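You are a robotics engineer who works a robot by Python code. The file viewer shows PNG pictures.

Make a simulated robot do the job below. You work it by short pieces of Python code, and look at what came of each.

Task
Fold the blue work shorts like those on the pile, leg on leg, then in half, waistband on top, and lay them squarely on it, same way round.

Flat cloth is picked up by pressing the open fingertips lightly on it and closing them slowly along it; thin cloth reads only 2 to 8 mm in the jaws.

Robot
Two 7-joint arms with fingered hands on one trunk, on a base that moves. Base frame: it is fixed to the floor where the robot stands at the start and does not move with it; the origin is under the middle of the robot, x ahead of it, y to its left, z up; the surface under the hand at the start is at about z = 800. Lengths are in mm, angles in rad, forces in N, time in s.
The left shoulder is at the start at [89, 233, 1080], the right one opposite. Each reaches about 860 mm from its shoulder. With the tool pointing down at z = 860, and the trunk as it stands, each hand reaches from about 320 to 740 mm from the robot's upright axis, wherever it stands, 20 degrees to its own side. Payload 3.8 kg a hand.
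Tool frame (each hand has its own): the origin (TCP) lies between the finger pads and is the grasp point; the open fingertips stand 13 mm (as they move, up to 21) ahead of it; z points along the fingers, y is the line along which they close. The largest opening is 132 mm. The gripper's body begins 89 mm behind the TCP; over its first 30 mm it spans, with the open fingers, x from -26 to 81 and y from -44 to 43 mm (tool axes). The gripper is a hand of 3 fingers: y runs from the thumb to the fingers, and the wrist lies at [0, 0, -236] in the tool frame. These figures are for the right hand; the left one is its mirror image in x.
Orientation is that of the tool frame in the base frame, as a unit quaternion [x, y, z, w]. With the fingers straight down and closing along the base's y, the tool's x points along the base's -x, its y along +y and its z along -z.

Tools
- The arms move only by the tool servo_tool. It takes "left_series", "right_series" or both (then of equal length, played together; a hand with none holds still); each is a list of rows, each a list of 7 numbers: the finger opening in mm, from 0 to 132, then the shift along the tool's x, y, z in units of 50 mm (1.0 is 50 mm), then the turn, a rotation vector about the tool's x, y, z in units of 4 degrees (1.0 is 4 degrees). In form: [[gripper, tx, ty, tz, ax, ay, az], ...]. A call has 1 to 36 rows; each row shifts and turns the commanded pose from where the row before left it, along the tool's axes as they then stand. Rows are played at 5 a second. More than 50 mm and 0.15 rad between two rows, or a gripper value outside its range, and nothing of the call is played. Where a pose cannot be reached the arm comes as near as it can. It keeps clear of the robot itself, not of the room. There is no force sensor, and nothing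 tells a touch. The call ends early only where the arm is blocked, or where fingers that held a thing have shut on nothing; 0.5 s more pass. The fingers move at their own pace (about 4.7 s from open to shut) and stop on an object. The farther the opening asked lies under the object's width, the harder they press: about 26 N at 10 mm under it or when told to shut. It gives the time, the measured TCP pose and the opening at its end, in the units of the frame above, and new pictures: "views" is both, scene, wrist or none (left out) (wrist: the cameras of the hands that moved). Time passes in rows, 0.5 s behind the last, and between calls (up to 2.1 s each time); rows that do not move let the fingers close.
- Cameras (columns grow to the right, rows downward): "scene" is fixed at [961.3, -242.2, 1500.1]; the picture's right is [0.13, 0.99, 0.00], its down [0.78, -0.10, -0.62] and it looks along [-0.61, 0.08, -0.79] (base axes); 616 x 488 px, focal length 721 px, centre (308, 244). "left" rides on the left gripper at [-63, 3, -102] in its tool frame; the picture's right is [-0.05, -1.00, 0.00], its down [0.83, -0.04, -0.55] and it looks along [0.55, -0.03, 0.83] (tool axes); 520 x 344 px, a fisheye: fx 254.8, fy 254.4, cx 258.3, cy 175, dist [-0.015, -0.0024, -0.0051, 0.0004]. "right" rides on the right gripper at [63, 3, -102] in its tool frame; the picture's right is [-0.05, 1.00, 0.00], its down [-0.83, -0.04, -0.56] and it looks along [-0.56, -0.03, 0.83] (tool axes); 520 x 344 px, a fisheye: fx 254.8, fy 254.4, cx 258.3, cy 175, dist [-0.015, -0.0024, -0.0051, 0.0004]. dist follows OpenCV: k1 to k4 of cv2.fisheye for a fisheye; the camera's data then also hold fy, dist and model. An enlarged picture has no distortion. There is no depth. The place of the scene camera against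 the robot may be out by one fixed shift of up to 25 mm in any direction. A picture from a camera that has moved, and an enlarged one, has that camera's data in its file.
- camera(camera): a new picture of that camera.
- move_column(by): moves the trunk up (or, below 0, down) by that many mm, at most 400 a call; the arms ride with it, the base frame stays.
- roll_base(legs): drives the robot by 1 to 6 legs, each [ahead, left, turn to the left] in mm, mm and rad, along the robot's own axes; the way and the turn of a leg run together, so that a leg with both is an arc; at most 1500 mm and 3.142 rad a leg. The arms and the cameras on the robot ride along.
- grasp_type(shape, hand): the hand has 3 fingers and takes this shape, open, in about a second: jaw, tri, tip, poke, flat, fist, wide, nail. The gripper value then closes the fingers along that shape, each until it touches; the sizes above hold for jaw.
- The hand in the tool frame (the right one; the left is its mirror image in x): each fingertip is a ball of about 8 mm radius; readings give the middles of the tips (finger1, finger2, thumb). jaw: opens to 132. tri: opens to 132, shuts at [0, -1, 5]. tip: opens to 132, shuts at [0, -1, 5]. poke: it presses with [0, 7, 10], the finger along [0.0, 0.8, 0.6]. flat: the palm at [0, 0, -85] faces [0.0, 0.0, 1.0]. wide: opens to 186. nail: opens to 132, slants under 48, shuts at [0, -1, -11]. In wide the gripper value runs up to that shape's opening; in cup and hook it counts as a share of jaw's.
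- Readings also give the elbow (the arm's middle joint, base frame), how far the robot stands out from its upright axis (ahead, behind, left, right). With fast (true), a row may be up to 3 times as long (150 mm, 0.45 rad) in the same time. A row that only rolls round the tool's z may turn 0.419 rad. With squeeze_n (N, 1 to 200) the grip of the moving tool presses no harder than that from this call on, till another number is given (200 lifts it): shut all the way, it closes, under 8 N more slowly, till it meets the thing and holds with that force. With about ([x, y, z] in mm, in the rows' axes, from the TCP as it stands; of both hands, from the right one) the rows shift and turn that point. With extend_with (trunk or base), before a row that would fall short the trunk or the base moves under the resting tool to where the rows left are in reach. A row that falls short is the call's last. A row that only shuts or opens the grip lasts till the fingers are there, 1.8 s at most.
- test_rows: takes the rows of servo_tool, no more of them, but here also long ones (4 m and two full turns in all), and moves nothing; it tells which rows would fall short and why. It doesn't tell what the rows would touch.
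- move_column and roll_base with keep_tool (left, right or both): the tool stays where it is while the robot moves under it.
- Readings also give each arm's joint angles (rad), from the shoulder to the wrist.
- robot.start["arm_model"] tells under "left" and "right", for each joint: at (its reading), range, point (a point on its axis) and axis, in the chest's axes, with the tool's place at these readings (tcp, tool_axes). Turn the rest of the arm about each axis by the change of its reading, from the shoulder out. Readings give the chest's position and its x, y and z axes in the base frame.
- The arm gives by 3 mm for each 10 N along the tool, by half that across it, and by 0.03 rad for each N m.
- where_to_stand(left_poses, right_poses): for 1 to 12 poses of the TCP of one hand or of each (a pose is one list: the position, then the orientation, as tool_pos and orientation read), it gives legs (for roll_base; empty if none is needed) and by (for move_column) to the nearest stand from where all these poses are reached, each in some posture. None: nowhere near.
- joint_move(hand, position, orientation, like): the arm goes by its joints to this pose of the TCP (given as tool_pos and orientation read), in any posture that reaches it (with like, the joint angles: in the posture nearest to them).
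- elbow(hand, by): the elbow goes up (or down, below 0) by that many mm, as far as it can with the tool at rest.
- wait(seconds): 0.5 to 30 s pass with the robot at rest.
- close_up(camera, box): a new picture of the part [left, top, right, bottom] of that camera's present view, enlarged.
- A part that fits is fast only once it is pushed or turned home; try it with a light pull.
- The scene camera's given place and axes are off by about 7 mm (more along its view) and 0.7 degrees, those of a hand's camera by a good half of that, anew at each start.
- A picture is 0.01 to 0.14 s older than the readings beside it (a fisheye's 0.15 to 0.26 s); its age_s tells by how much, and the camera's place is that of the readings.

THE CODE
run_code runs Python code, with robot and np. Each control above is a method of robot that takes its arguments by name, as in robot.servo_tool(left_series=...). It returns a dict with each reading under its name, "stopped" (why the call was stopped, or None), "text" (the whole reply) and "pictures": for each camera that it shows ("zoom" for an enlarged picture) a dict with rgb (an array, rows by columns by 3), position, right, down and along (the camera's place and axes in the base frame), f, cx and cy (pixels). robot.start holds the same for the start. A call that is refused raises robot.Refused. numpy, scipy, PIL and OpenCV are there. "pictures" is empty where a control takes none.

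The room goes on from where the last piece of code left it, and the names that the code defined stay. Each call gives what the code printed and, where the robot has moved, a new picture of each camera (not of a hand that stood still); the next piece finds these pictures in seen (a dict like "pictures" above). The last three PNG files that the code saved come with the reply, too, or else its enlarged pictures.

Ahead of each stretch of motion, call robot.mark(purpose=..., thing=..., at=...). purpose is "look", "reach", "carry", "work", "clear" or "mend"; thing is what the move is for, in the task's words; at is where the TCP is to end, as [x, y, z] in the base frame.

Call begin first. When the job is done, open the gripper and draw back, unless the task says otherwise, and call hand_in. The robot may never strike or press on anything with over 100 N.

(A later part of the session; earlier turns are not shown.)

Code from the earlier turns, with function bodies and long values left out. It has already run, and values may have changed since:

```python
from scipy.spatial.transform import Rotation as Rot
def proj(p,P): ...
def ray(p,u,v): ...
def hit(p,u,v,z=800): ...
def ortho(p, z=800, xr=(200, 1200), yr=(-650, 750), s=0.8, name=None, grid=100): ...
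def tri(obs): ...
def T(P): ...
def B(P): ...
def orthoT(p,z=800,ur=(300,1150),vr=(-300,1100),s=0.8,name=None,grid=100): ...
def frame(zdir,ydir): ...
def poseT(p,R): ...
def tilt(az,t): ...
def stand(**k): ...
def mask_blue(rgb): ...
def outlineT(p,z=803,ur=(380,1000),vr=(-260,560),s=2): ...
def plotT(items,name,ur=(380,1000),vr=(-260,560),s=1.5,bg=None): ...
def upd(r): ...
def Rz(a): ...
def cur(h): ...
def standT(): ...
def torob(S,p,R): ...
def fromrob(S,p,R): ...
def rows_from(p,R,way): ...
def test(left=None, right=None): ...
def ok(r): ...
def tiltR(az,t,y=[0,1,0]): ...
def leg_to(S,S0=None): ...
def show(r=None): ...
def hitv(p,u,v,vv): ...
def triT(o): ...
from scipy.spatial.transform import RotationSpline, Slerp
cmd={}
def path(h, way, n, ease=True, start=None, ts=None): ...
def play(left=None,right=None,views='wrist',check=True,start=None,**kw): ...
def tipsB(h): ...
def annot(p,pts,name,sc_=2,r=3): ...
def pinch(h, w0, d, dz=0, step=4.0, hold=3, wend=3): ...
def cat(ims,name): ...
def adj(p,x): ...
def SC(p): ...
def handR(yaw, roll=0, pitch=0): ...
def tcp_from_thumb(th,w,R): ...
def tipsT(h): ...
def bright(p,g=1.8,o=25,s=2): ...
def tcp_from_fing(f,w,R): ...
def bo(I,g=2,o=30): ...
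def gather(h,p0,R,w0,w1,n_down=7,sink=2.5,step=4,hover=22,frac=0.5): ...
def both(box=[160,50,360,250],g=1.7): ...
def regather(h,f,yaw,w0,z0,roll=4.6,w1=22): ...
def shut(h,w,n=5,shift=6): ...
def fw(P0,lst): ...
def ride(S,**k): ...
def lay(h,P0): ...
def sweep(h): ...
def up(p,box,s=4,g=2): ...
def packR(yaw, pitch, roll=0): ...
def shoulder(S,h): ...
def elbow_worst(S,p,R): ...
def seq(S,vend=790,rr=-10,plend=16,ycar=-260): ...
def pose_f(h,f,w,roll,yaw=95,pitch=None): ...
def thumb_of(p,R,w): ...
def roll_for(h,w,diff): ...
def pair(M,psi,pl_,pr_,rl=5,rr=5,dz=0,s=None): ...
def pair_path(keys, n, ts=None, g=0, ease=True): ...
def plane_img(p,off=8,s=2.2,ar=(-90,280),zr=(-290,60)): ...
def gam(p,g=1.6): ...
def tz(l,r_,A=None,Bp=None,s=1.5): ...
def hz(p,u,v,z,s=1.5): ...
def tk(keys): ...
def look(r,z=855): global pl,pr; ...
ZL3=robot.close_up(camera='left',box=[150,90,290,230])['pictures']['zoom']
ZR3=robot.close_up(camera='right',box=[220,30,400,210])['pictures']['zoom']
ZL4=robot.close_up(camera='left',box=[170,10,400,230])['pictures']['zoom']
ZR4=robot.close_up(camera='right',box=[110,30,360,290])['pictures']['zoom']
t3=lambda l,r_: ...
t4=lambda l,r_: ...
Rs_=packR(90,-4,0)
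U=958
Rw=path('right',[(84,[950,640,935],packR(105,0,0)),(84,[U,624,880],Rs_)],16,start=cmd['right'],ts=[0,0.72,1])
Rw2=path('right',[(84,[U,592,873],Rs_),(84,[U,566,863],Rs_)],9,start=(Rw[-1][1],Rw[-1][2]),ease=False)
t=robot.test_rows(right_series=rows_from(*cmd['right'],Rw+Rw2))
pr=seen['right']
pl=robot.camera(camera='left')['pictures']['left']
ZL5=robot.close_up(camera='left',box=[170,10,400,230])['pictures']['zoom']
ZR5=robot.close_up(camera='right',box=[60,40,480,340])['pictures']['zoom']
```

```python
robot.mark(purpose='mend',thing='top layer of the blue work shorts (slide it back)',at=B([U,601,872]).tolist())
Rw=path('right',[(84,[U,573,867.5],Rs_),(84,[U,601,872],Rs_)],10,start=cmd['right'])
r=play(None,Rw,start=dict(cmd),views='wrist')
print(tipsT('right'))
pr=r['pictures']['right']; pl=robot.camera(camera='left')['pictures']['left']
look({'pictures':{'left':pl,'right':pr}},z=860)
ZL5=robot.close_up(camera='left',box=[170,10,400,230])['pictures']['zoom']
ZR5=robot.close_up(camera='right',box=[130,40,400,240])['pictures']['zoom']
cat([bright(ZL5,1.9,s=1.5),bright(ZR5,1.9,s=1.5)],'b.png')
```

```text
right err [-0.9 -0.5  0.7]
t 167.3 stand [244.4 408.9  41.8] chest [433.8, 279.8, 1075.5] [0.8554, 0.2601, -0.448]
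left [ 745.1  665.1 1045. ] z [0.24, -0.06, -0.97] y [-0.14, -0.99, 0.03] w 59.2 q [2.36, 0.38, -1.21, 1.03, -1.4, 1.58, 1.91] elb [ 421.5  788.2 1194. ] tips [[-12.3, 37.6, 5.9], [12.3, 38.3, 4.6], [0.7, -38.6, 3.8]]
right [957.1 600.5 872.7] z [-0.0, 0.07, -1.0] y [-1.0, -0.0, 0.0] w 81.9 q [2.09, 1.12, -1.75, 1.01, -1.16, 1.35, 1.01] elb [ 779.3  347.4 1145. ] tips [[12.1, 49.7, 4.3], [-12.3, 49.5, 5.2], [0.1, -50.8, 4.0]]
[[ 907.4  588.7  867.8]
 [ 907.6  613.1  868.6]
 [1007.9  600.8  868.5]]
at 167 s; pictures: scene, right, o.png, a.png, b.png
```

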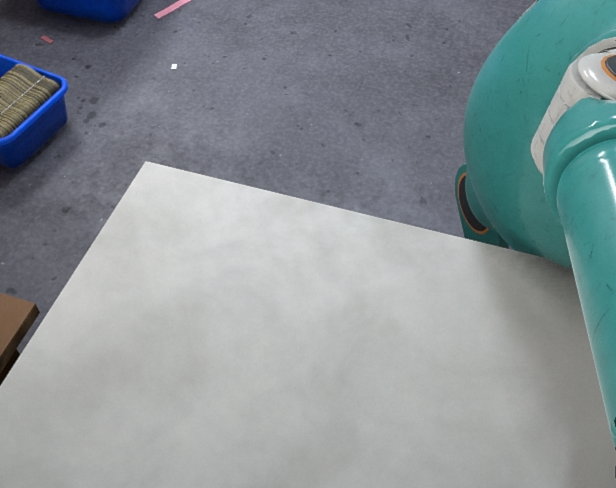

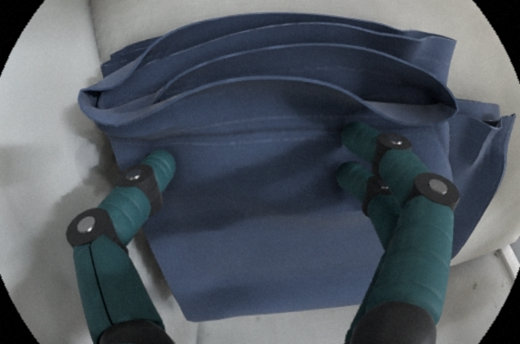

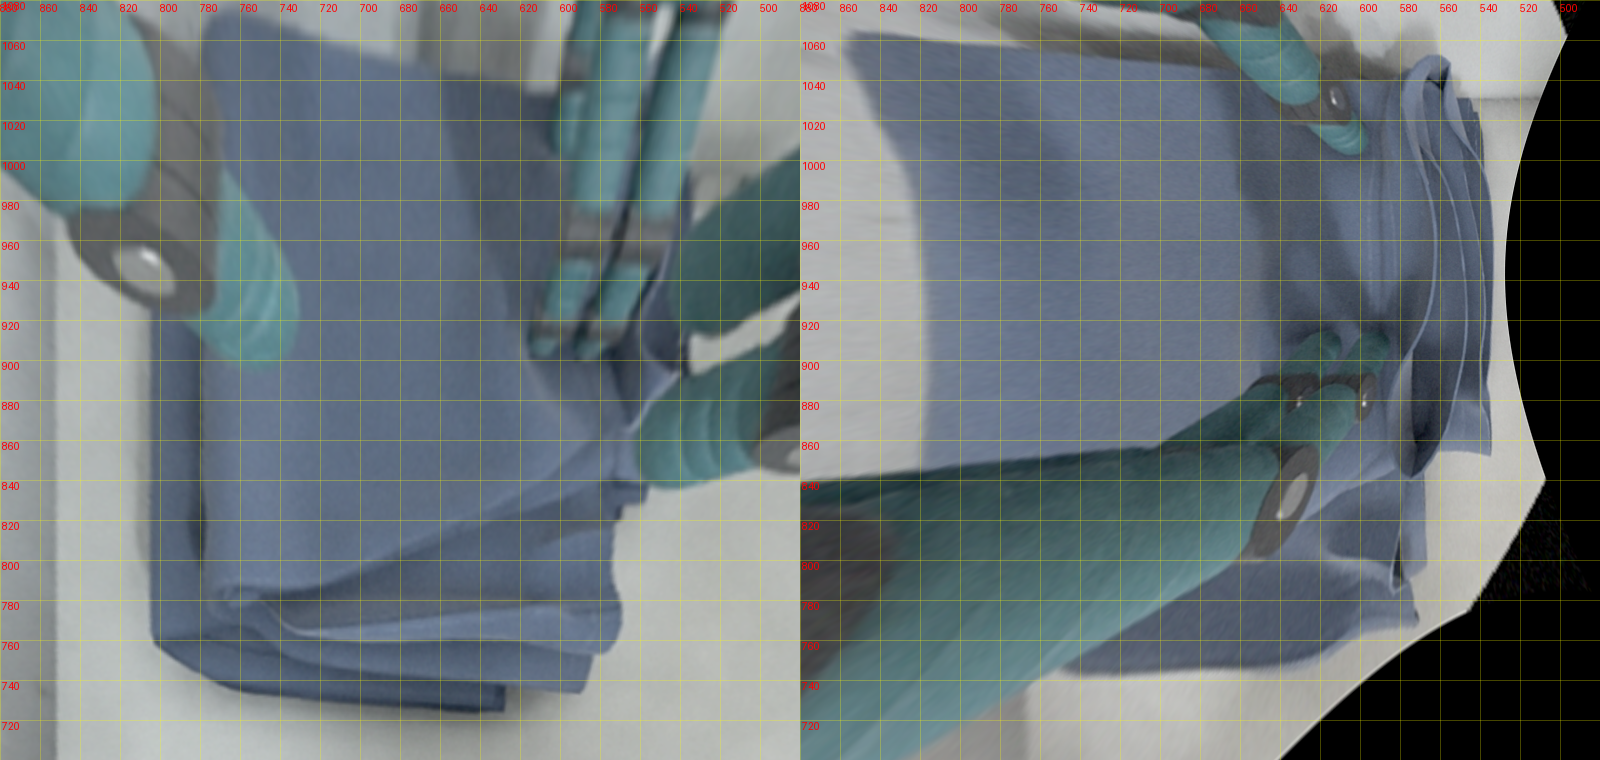

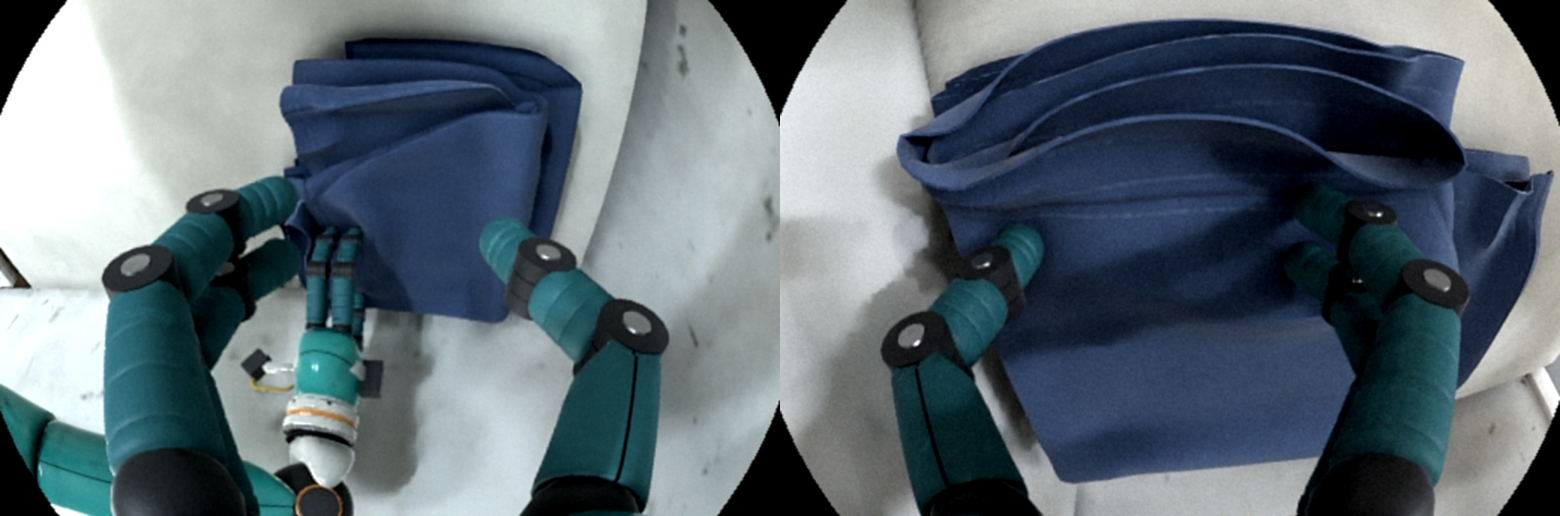

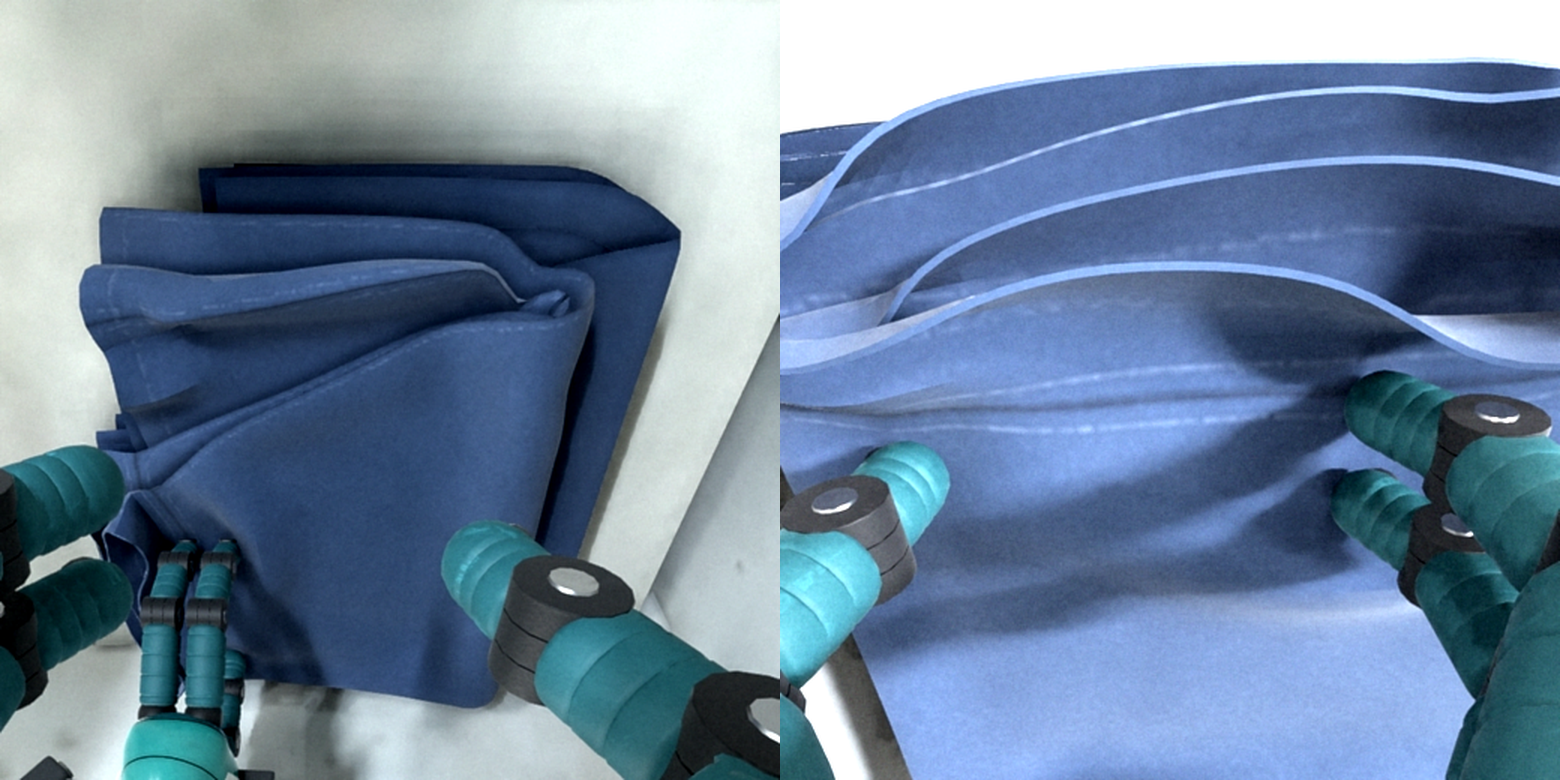

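```python
robot.mark(purpose='mend',thing='fold edge of the blue work shorts',at=B([985,690,960]).tolist())
Rw=path('right',[(84,[U,602,905],Rs_),(70,[965,640,950],packR(130,12,-2)),(60,[985,690,965],packR(180,33,-2))],20,start=cmd['right'],ts=[0,0.2,0.58,1])
r=play(None,Rw,start=dict(cmd),views='wrist')
if r:
    pr=r['pictures']['right']; pl=robot.camera(camera='left')['pictures']['left']
    look({'pictures':{'left':pl,'right':pr}},z=860)
    ZL5=robot.close_up(camera='left',box=[170,10,400,230])['pictures']['zoom']
    ZR5=robot.close_up(camera='right',box=[300,40,500,300])['pictures']['zoom']
    cat([bright(ZL5,1.9,s=1.5),bright(ZR5,1.9,s=1.5)],'b.png')
```

```text
right err [-0.4 -0.7  0.1]
t 171.9 stand [244.4 408.9  41.8] chest [434.4, 280.0, 1072.7] [0.8532, 0.2594, -0.4526]
left [ 745.1  665.1 1044.9] z [0.24, -0.06, -0.97] y [-0.14, -0.99, 0.03] w 59.2 q [2.37, 0.38, -1.21, 1.03, -1.4, 1.58, 1.91] elb [ 421.8  787.3 1191.9] tips [[-12.3, 37.6, 5.9], [12.3, 38.3, 4.6], [0.7, -38.6, 3.8]]
right [984.6 689.3 965.1] z [0.54, 0.03, -0.84] y [0.0, -1.0, -0.04] w 61.5 q [2.34, 0.95, -1.89, 1.13, -1.64, 1.26, -0.14] elb [ 749.4  403.9 1194.9] tips [[12.4, 39.5, 5.0], [-12.1, 38.8, 4.8], [0.7, -40.0, 3.4]]
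at 172 s; pictures: scene, right, o.png, a.png, b.png
```

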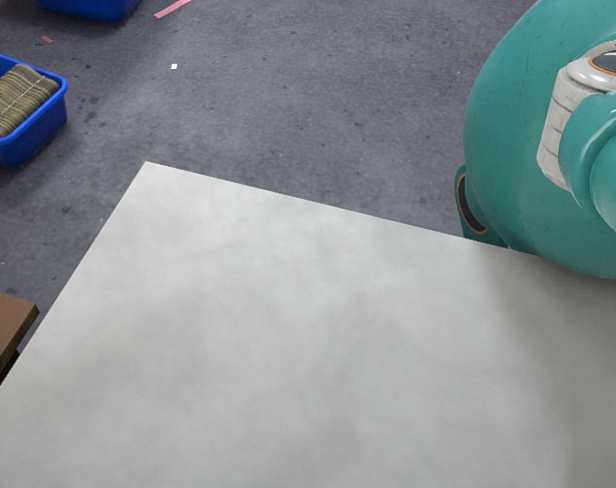

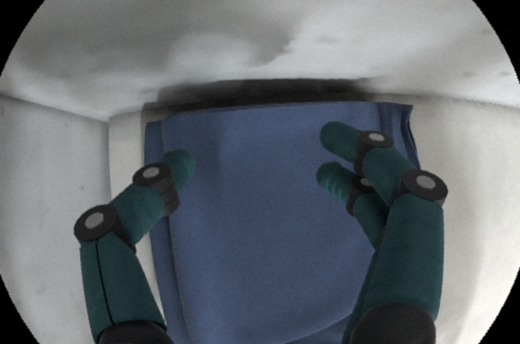

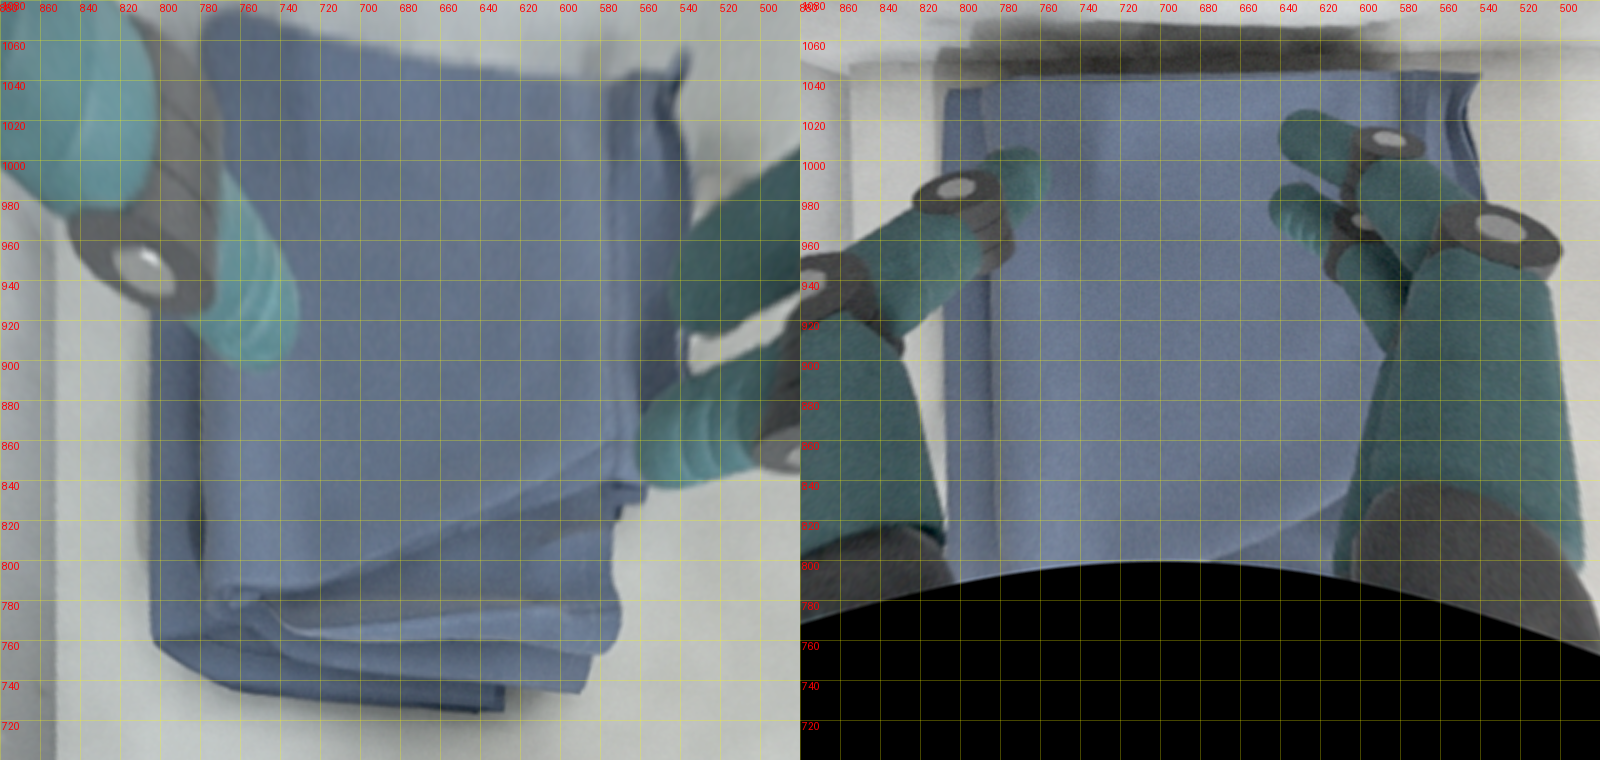

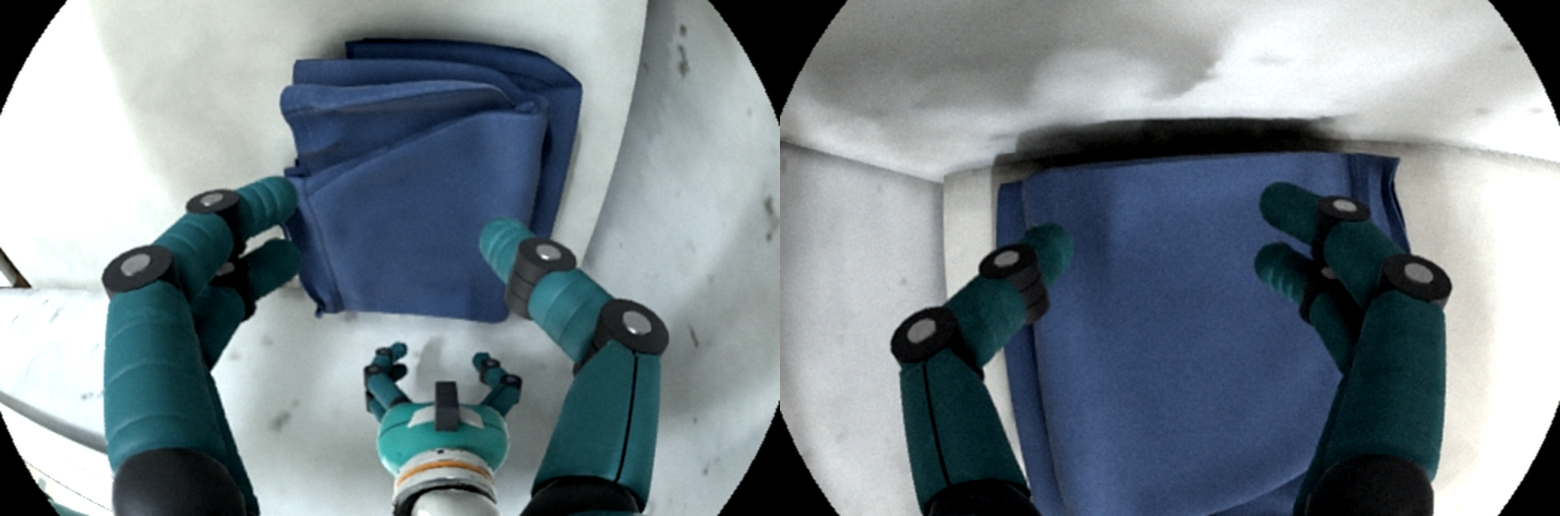

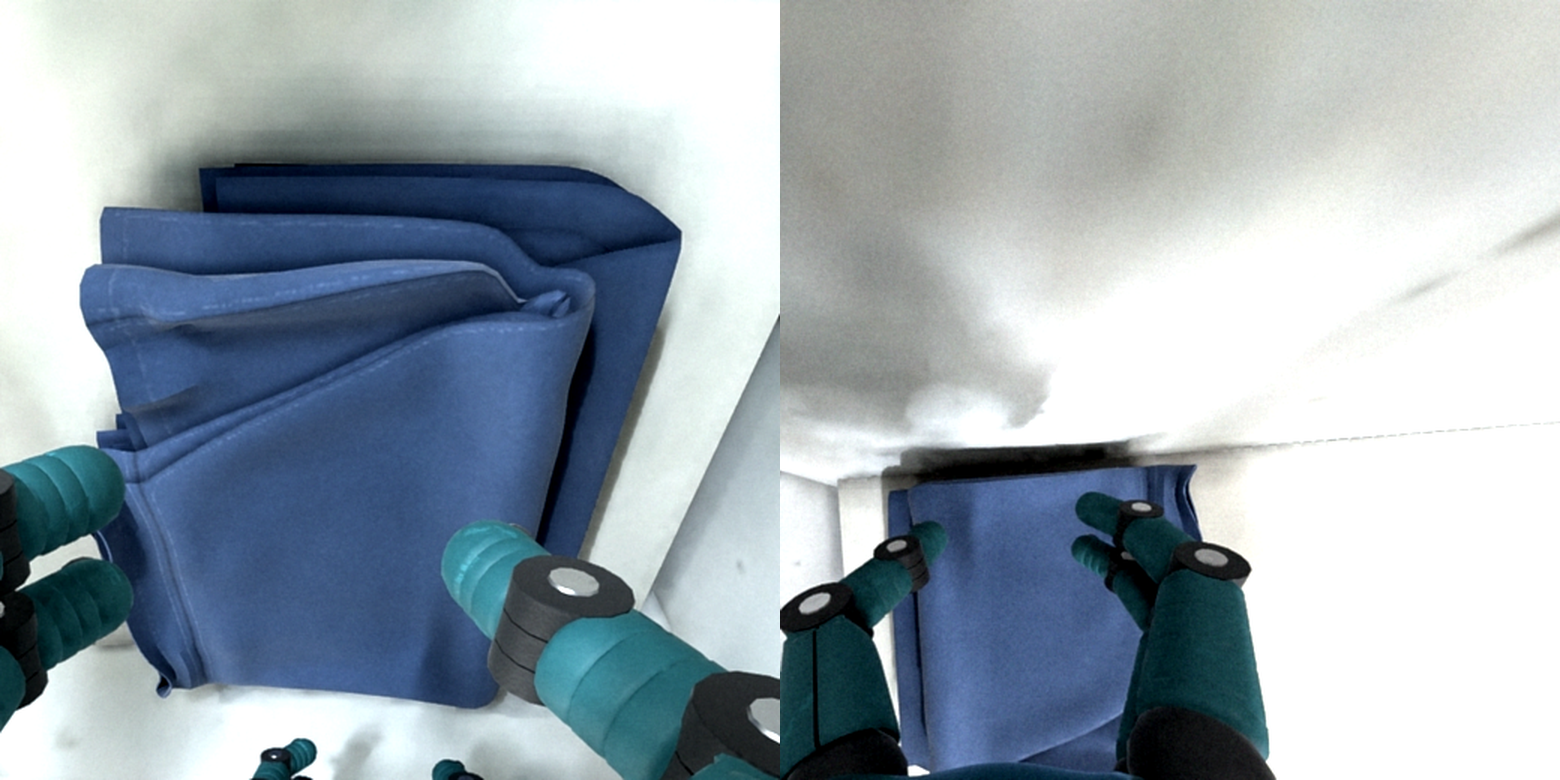

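```python
Sn=standT()
def roll_for2(h,w,diff,pitch):
    best=None
    for ro in np.arange(-10,30,0.1):
        p,R=pose_f(h,[0,0,0],w,ro,yaw=180,pitch=pitch); e=abs(thumb_of(p,R,w)[2]+diff)
        if best is None or e<best[0]: best=(e,ro)
    return best[1]
for uf,pit,diff in [(975,34,4),(965,34,4),(960,30,4),(955,34,4),(965,38,3),(950,30,4)]:
    L=[]
    for w,f,ro in ((48,[uf,735,864],None),(28,[uf,735,863],None),(12,[uf,735,864],8),(10,[uf,757,867],0),(56,[uf,757,865],-8)):
        ro=roll_for2('right',w,diff,pit) if ro is None else ro
        p,R=pose_f('right',f,w,ro,yaw=180,pitch=pit); L.append((Sn,p,R))
    t=test(None,L)['text']
    print(uf,pit,[round(roll_for2('right',w,diff,pit),1) for w in (48,28)],'OK' if t.startswith('every') else t[:160])
# fold edge from the two cameras
ZL6=ZL5; 
for z in (858,865,872):
    print(z,'L',[T(hit(ZL6,u/1.5,v/1.5,z))[:2].round(0).tolist() for u,v in [(592,300),(570,385),(556,460),(540,535)]],
      'R',[T(hit(pr,u/1.5,v/1.5,z))[:2].round(0).tolist() for u,v in [(243,180),(258,350),(262,420),(278,500)]])
```

```text
975 34 [np.float64(10.1), np.float64(14.5)] right hand would fall short: row 1, 2, 3, 4, 5 (row 1: the arm would meet the other arm; short by 40.0 mm and 0.07 rad; the last pose is in reach with the trunk
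965 34 [np.float64(10.1), np.float64(14.5)] right hand would fall short: row 1, 2, 3, 4, 5 (row 1: the arm would meet the other arm; short by 39.0 mm and 0.07 rad; the last pose is in reach with the trunk
960 30 [np.float64(9.5), np.float64(13.7)] right hand would fall short: row 1, 2, 3, 4 (row 1: the arm would meet the other arm; short by 39.0 mm and 0.07 rad; the last pose is in reach with the trunk mo
955 34 [np.float64(10.1), np.float64(14.5)] right hand would fall short: row 1, 2, 3, 4 (row 1: the arm would meet the other arm; short by 39.0 mm and 0.07 rad; the last pose is in reach with the trunk mo
965 38 [np.float64(9.8), np.float64(14.1)] right hand would fall short: row 1, 2, 3, 4, 5 (row 1: the arm would meet the other arm; short by 39.0 mm and 0.07 rad; the last pose is in reach with the trunk
950 30 [np.float64(9.5), np.float64(13.7)] right hand would fall short: row 1, 2, 3, 4 (row 1: the arm would meet the other arm; short by 38.0 mm and 0.07 rad; another posture of the arm reaches the last
858 L [[782.0, 779.0], [820.0, 779.0], [860.0, 781.0], [910.0, 783.0]] R [[1036.0, 789.0], [925.0, 783.0], [875.0, 787.0], [805.0, 785.0]]
865 L [[779.0, 776.0], [815.0, 776.0], [855.0, 778.0], [903.0, 780.0]] R [[1035.0, 786.0], [927.0, 780.0], [878.0, 784.0], [811.0, 782.0]]
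872 L [[776.0, 773.0], [811.0, 773.0], [850.0, 776.0], [897.0, 778.0]] R [[1033.0, 783.0], [929.0, 777.0], [881.0, 780.0], [816.0, 779.0]]
at 172 s; pictures: scene
```

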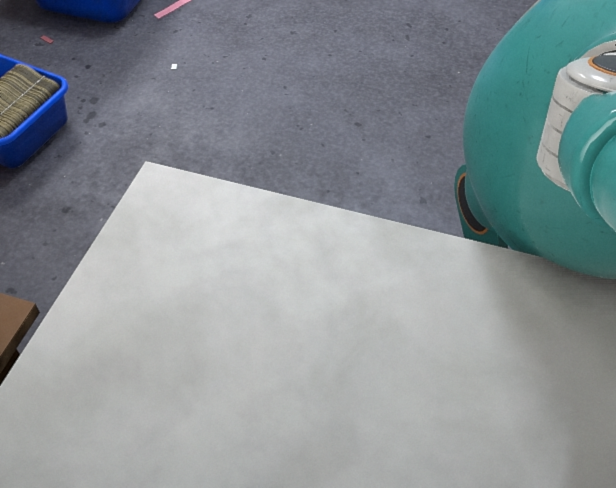

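```python
def stage(h,uf,vf,pit,diff,pull,rs):
    L=[(Sn,)+pose_f(h,[uf,vf,900],48,roll_for2(h,48,diff,pit),yaw=180,pitch=pit)]
    for w,f,ro in ((48,[uf,vf,864],None),(28,[uf,vf,863],None),(12,[uf,vf,864],rs[0]),(10,[uf,vf+pull,867],rs[1]),(56,[uf,vf+pull,865],rs[2])):
        ro=roll_for2(h,w,diff,pit) if ro is None else ro
        L.append((Sn,)+pose_f(h,f,w,ro,yaw=180,pitch=pit))
    return L
for uf,pit,diff in [(980,34,4),(975,34,4),(970,34,4),(965,34,4),(960,30,4),(955,34,4)]:
    Ls=stage('left',812,728,20,5,27,(13,12,4)); Rs=stage('right',uf,733,pit,diff,22,(12,4,-6))
    t=test(Ls,Rs)['text']
    print(uf,pit,[round(elbow_worst(Sn,x[1],x[2])) for x in Ls],'OK' if t.startswith('every') else t[:160])
```

```text
980 34 [790, 792, 792, 792, 790, 791] right hand would fall short: row 1, 2, 3, 4 (row 1: the arm is stretched; short by 17.0 mm and 0.035 rad; the last pose is in reach with the trunk moved by -50.
975 34 [790, 792, 792, 792, 790, 791] right hand would fall short: row 1, 2, 3, 4 (row 1: the arm is stretched; short by 15.0 mm and 0.035 rad; the last pose is in reach with the trunk moved by -50.
970 34 [790, 792, 792, 792, 790, 791] right hand would fall short: row 1, 2, 3 (row 1: the arm is stretched; short by 12.0 mm and 0.035 rad; the last pose is in reach with the trunk moved by -50.0 m
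965 34 [790, 792, 792, 792, 790, 791] right hand would fall short: row 1, 2, 3 (row 1: the arm is stretched; short by 9.0 mm and 0.017 rad; the last pose is in reach with the trunk moved by -50.0 mm
960 30 [790, 792, 792, 792, 790, 791] right hand would fall short: row 1, 2, 3, 4 (row 1: the arm is stretched; short by 13.0 mm and 0.035 rad; the last pose is in reach with the trunk moved by -50.
955 34 [790, 792, 792, 792, 790, 791] left hand would fall short: row 4 (row 4: the arm would meet the other arm; short by 8.0 mm and 0.017 rad; another posture of the arm reaches the last pose; wit
at 172 s; pictures: scene
```

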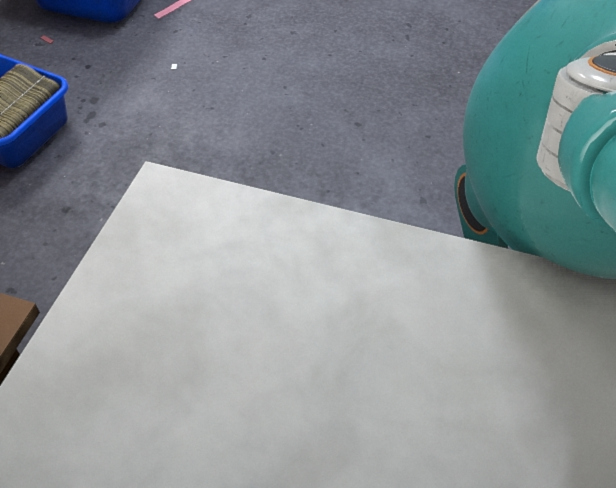

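```python
for ul,pitl,uf,pit,diff in [(808,26,960,38,4),(808,28,965,40,4),(808,28,970,42,4),(805,26,955,36,4),(810,30,968,40,3),(805,24,958,36,3)]:
    Ls=stage('left',ul,728,pitl,5,27,(13,12,4)); Rs=stage('right',uf,733,pit,diff,22,(12,4,-6))
    t=test(Ls,Rs)['text']
    print(ul,pitl,uf,pit,[round(elbow_worst(Sn,x[1],x[2])) for x in Ls],'OK' if t.startswith('every') else t[:160])
```

```text
808 26 960 38 [832, 833, 833, 832, 835, 834] OK
808 28 965 40 [841, 841, 842, 840, 844, 843] OK
808 28 970 42 [841, 841, 842, 840, 844, 843] OK
805 26 955 36 [835, 836, 837, 836, 839, 838] OK
810 30 968 40 [847, 847, 848, 846, 850, 849] OK
805 24 958 36 [826, 827, 828, 827, 829, 828] OK
at 172 s; pictures: scene
```

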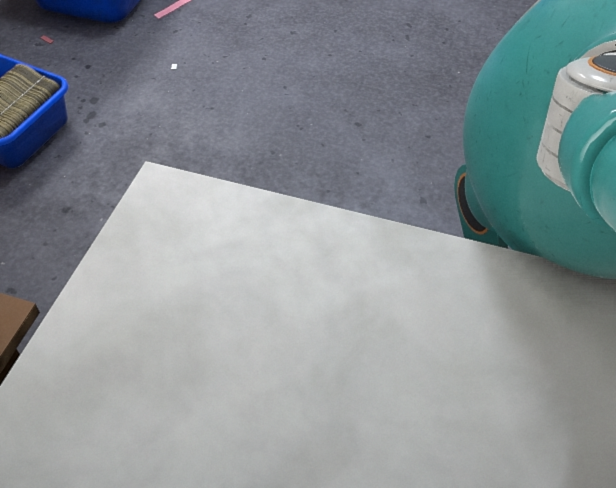

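```python
G={'left':dict(f=np.array([806,727.5,862.5]),pit=24,diff=5),'right':dict(f=np.array([959,733,862.8]),pit=37,diff=4)}
Wd={}
for h,g in G.items():
    ro=roll_for2(h,48,g['diff'],g['pit']); p0,R0_=pose_f(h,g['f'],48,ro,yaw=180,pitch=g['pit'])
    W=path(h,[(48,p0+[0,-2,36],R0_),(48,p0,R0_)],16,start=cmd[h],ts=[0,0.68,1])+[(48,p0,R0_)]
    for w in np.arange(44,27.9,-4):
        ro=roll_for2(h,w,g['diff']-0.5,g['pit']); p,R=pose_f(h,g['f']+[0,0,-0.8*min(1,(48-w)/12)],w,ro,yaw=180,pitch=g['pit']); W.append((w,p,R))
    Wd[h]=W; g['ro']=ro; print(h,p0,thumb_of(p0,R0_,48),ro)
robot.mark(purpose='mend',thing='fold edge of the blue work shorts (draw it square on the pile)',at=B(Wd['left'][-1][1]).tolist())
r=play(Wd['left'],Wd['right'],start=dict(cmd),views='wrist',squeeze_n=15)
if r:
    print(tipsT('left'),tipsT('right')); both([150,60,390,260])
```

```text
left [814.7 760.6 866.8] [816.5 792.8 857.5] 12.59999999999992
right [965.8 766.6 868.3] [968.4 798.7 858.8] 14.499999999999915
left err [ 0.3 -0.3  1.4]
right err [-1.  -0.4  1.8]
t 176.9 stand [244.4 408.9  41.8] chest [433.9, 280.3, 1072.9] [0.8535, 0.2595, -0.4519]
left [815.  750.7 867.6] z [0.41, -0.2, -0.89] y [-0.0, -0.98, 0.22] w 21.8 q [2.0, 0.38, -1.24, 0.87, -1.5, 1.15, 1.77] elb [ 421.5  823.6 1071.2] tips [[-12.2, 15.2, 4.3], [12.3, 16.6, 4.1], [0.1, -14.7, 2.3]]
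right [964.8 756.8 869.5] z [0.6, -0.19, -0.78] y [0.0, -0.97, 0.24] w 23.1 q [2.09, 0.35, -1.93, 0.31, -1.65, 1.36, -0.44] elb [ 665.   551.1 1077.9] tips [[11.1, 15.6, 3.4], [-12.3, 19.4, 4.0], [-0.1, -15.0, 2.5]]
[[805.6 733.9 862.3]
 [827.9 734.8 872.5]
 [816.  764.6 862.4]] [[975.7 742.6 877.1]
 [957.3 735.4 863.9]
 [966.2 770.9 863.9]]
at 177 s; pictures: scene, right, left, a.png
```

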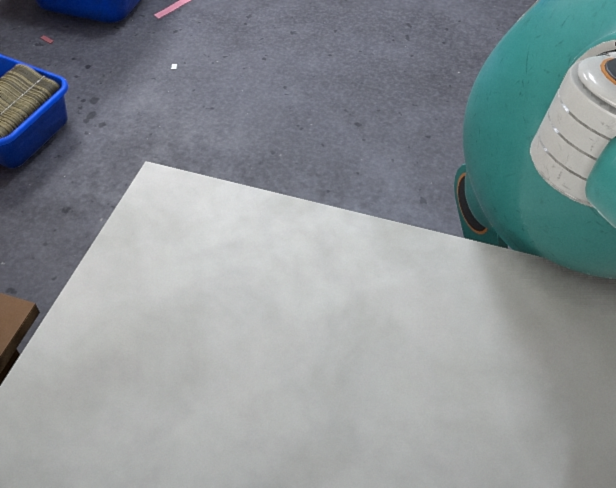

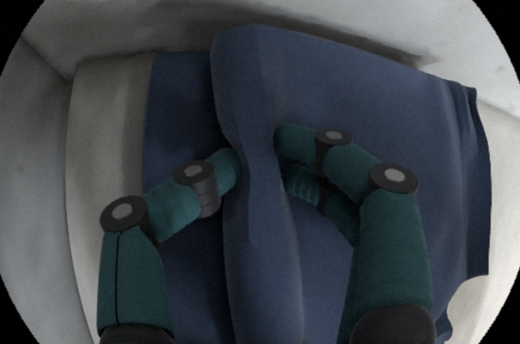

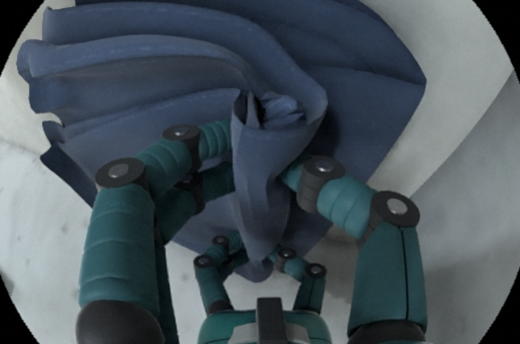

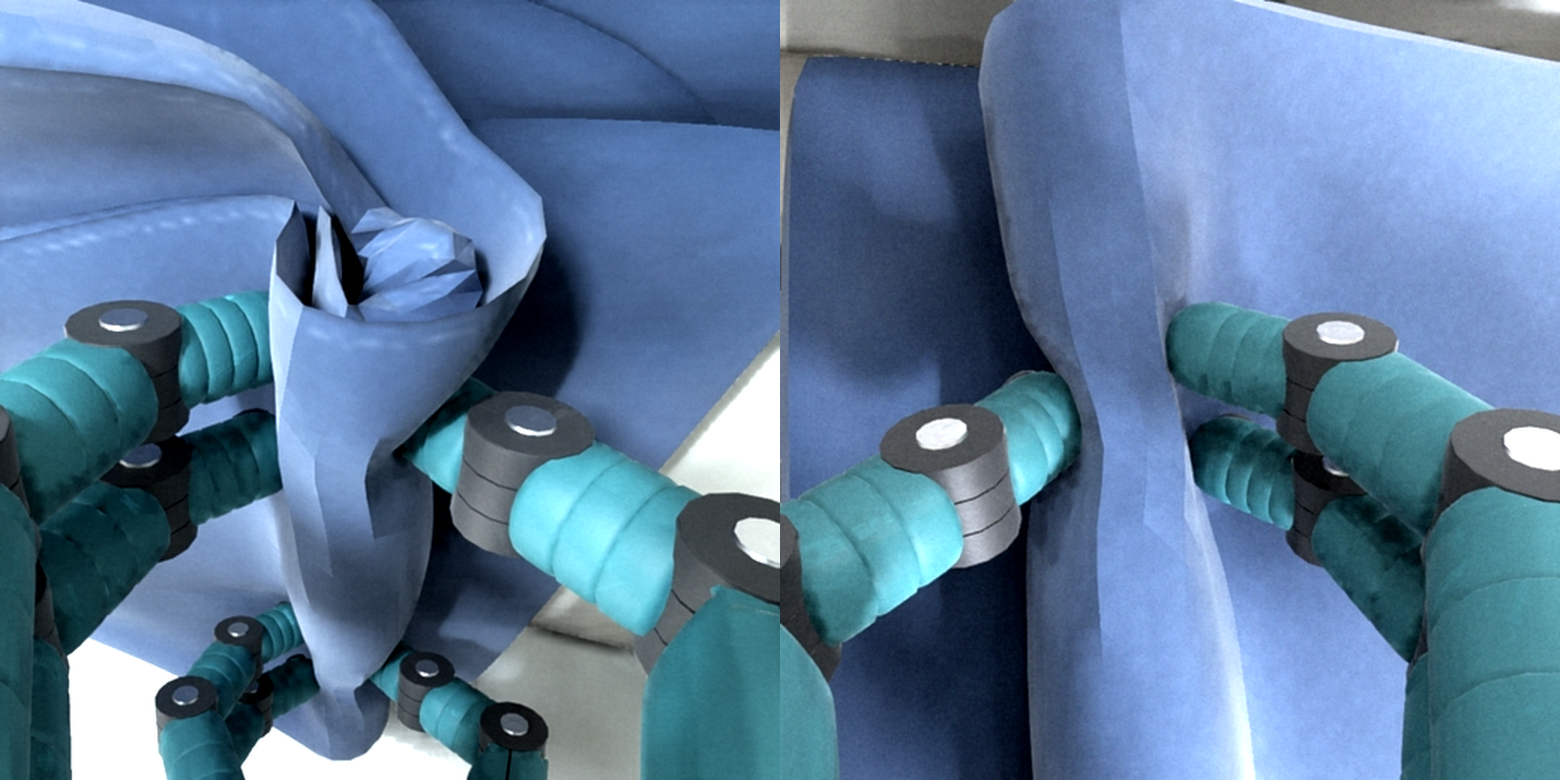

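```python
Wd={}
for h,vf,ro1 in (('left',753,11),('right',754,4)):
    g=G[h]; p,R=cmd[h]
    W=[(0,p+[0,-2.5,0],R),(0,p+[0,-4,0.5],R)]+[(0,p+[0,-4.5,1],R)]*4
    f=g['f'].copy(); f[1]=vf; f[2]=865
    p1,R1=pose_f(h,f,12,ro1,yaw=180,pitch=g['pit']); pm=(W[-1][1]+p1)/2; pm[2]=p1[2]+7
    Rm=Slerp([0,1],Rot.from_matrix([R,R1]))(0.5).as_matrix()
    W+=path(h,[(0,W[-1][1]+[0,2,7],R),(0,pm+[0,4,0],Rm),(0,p1,R1)],10,start=(W[-1][1],R))
    Wd[h]=W; g['f1']=f; g['ro1']=ro1; print(h,p,p1)
r=play(Wd['left'],Wd['right'],start=dict(cmd),views='wrist',squeeze_n=15)
if r:
    print(tipsT('left'),tipsT('right')); look(r,z=858)
```

```text
left [814.7 751.1 866.2] [814.7 768.6 871.7]
right [965.8 757.2 867.7] [965.8 768.8 875.6]
left err [ 1.3 -0.4  1.1]
right err [-1.  -0.2  1.1]
t 180.7 stand [244.4 408.9  41.8] chest [434.4, 280.1, 1072.9] [0.8533, 0.2594, -0.4523]
left [816.  768.2 872.8] z [0.41, -0.18, -0.9] y [-0.0, -0.98, 0.19] w 12.9 q [2.02, 0.38, -1.24, 0.83, -1.5, 1.16, 1.73] elb [ 421.1  824.4 1076. ] tips [[-12.0, 12.3, 4.5], [12.1, 13.3, 3.8], [0.0, -12.6, 3.1]]
right [964.8 768.5 876.7] z [0.6, -0.05, -0.8] y [-0.0, -1.0, 0.06] w 12.2 q [2.16, 0.55, -1.92, 0.7, -1.68, 1.24, -0.15] elb [ 704.7  511.3 1118.1] tips [[12.0, 10.1, 3.6], [-11.9, 12.9, 4.6], [-0.4, -10.7, 1.9]]
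[[806.8 754.4 866.3]
 [828.6 755.4 876.8]
 [817.3 780.  867.6]] [[976.5 758.7 881.7]
 [958.  755.  866.7]
 [965.7 779.1 874.3]]
at 181 s; pictures: scene, right, left, o.png, a.png
```

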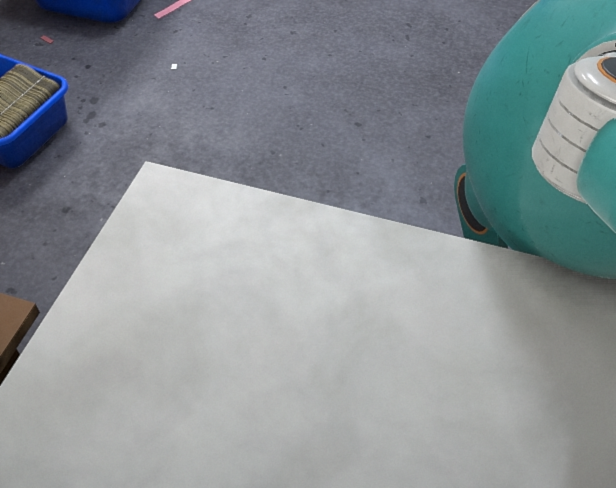

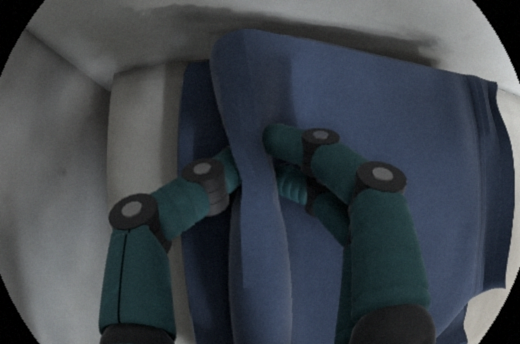

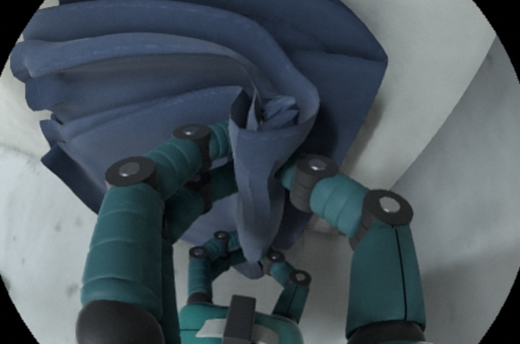

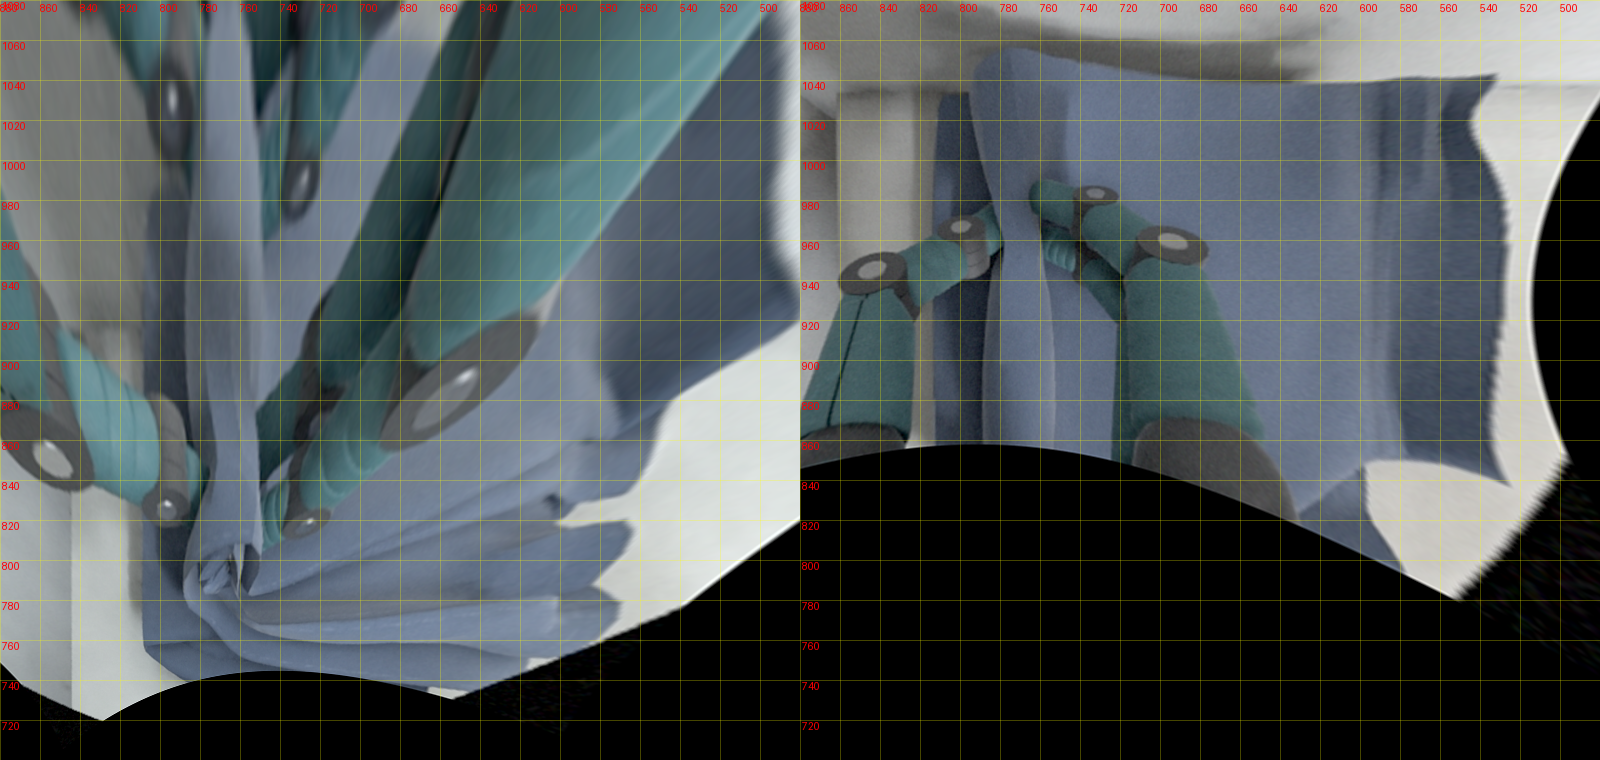

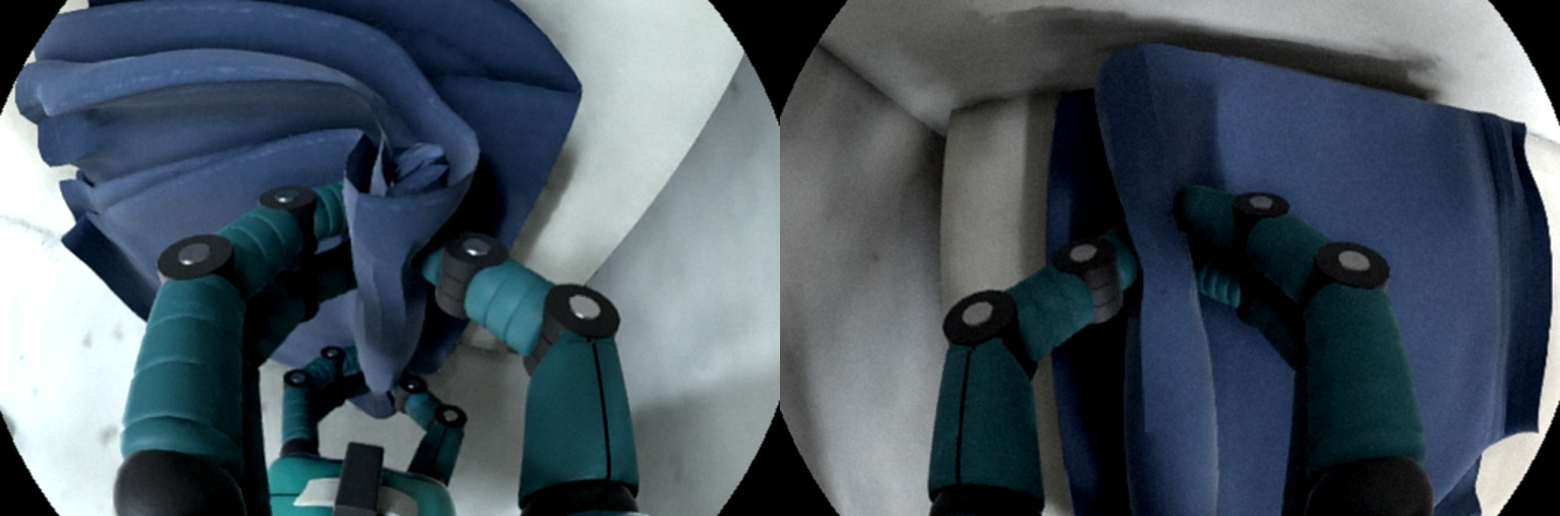

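```python
Wd={}
for h,ro1,vf in (('left',4,752),('right',-6,753)):
    g=G[h]; W=[]; ws=[18,24,30,36,42,48,54,58,58]
    for i,w in enumerate(ws):
        k=min(1,(i+1)/8); ro=g['ro1']+(ro1-g['ro1'])*k; f=g['f1'].copy(); f[1]=f[1]+(vf-f[1])*k; f[2]=864.3
        W.append((w,)+pose_f(h,f,w,ro,yaw=180,pitch=g['pit']))
    p0,R0_=W[-1][1],W[-1][2]
    e,Re={'left':(np.array([735,690,1050.]),packR(172,14,2)),'right':(np.array([895,665,1055.]),packR(172,30,-2))}[h]
    W+=path(h,[(60,p0+[-2,-2,40],R0_),(60,e,Re)],15,start=(p0,R0_))
    Wd[h]=W
robot.mark(purpose='clear',thing='folded blue work shorts on the pile',at=B([735,690,1050]).tolist())
r=play(Wd['left'],Wd['right'],start=dict(cmd),views='wrist')
if r:
    look(r,z=860)
    ZL7=robot.close_up(camera='left',box=[150,10,400,240])['pictures']['zoom']
    ZR7=robot.close_up(camera='right',box=[130,30,380,290])['pictures']['zoom']
    cat([bright(ZL7,1.9,s=1.5),bright(ZR7,1.9,s=1.5)],'b.png')
```

```text
left err [ 0.2 -0.3  0.5]
right err [ 0.2 -0.9 -0.5]
t 186.1 stand [244.4 408.9  41.8] chest [434.7, 280.2, 1073.5] [0.8537, 0.2595, -0.4515]
left [ 735.2  689.7 1050.5] z [0.24, -0.06, -0.97] y [-0.14, -0.99, 0.03] w 59.2 q [2.36, 0.44, -1.2, 1.07, -1.39, 1.6, 1.89] elb [ 411.5  804.5 1194.9] tips [[-11.4, 37.8, 5.3], [11.5, 38.2, 5.1], [0.4, -38.8, 4.3]]
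right [ 895.2  664.1 1054.5] z [0.5, -0.03, -0.87] y [-0.14, -0.99, -0.04] w 59.8 q [2.55, 1.02, -1.85, 1.36, -1.53, 1.54, 0.1] elb [ 731.7  375.9 1252.9] tips [[11.7, 38.5, 5.2], [-11.6, 37.7, 5.1], [-0.3, -39.0, 3.0]]
at 186 s; pictures: scene, right, left, o.png, a.png, b.png
```

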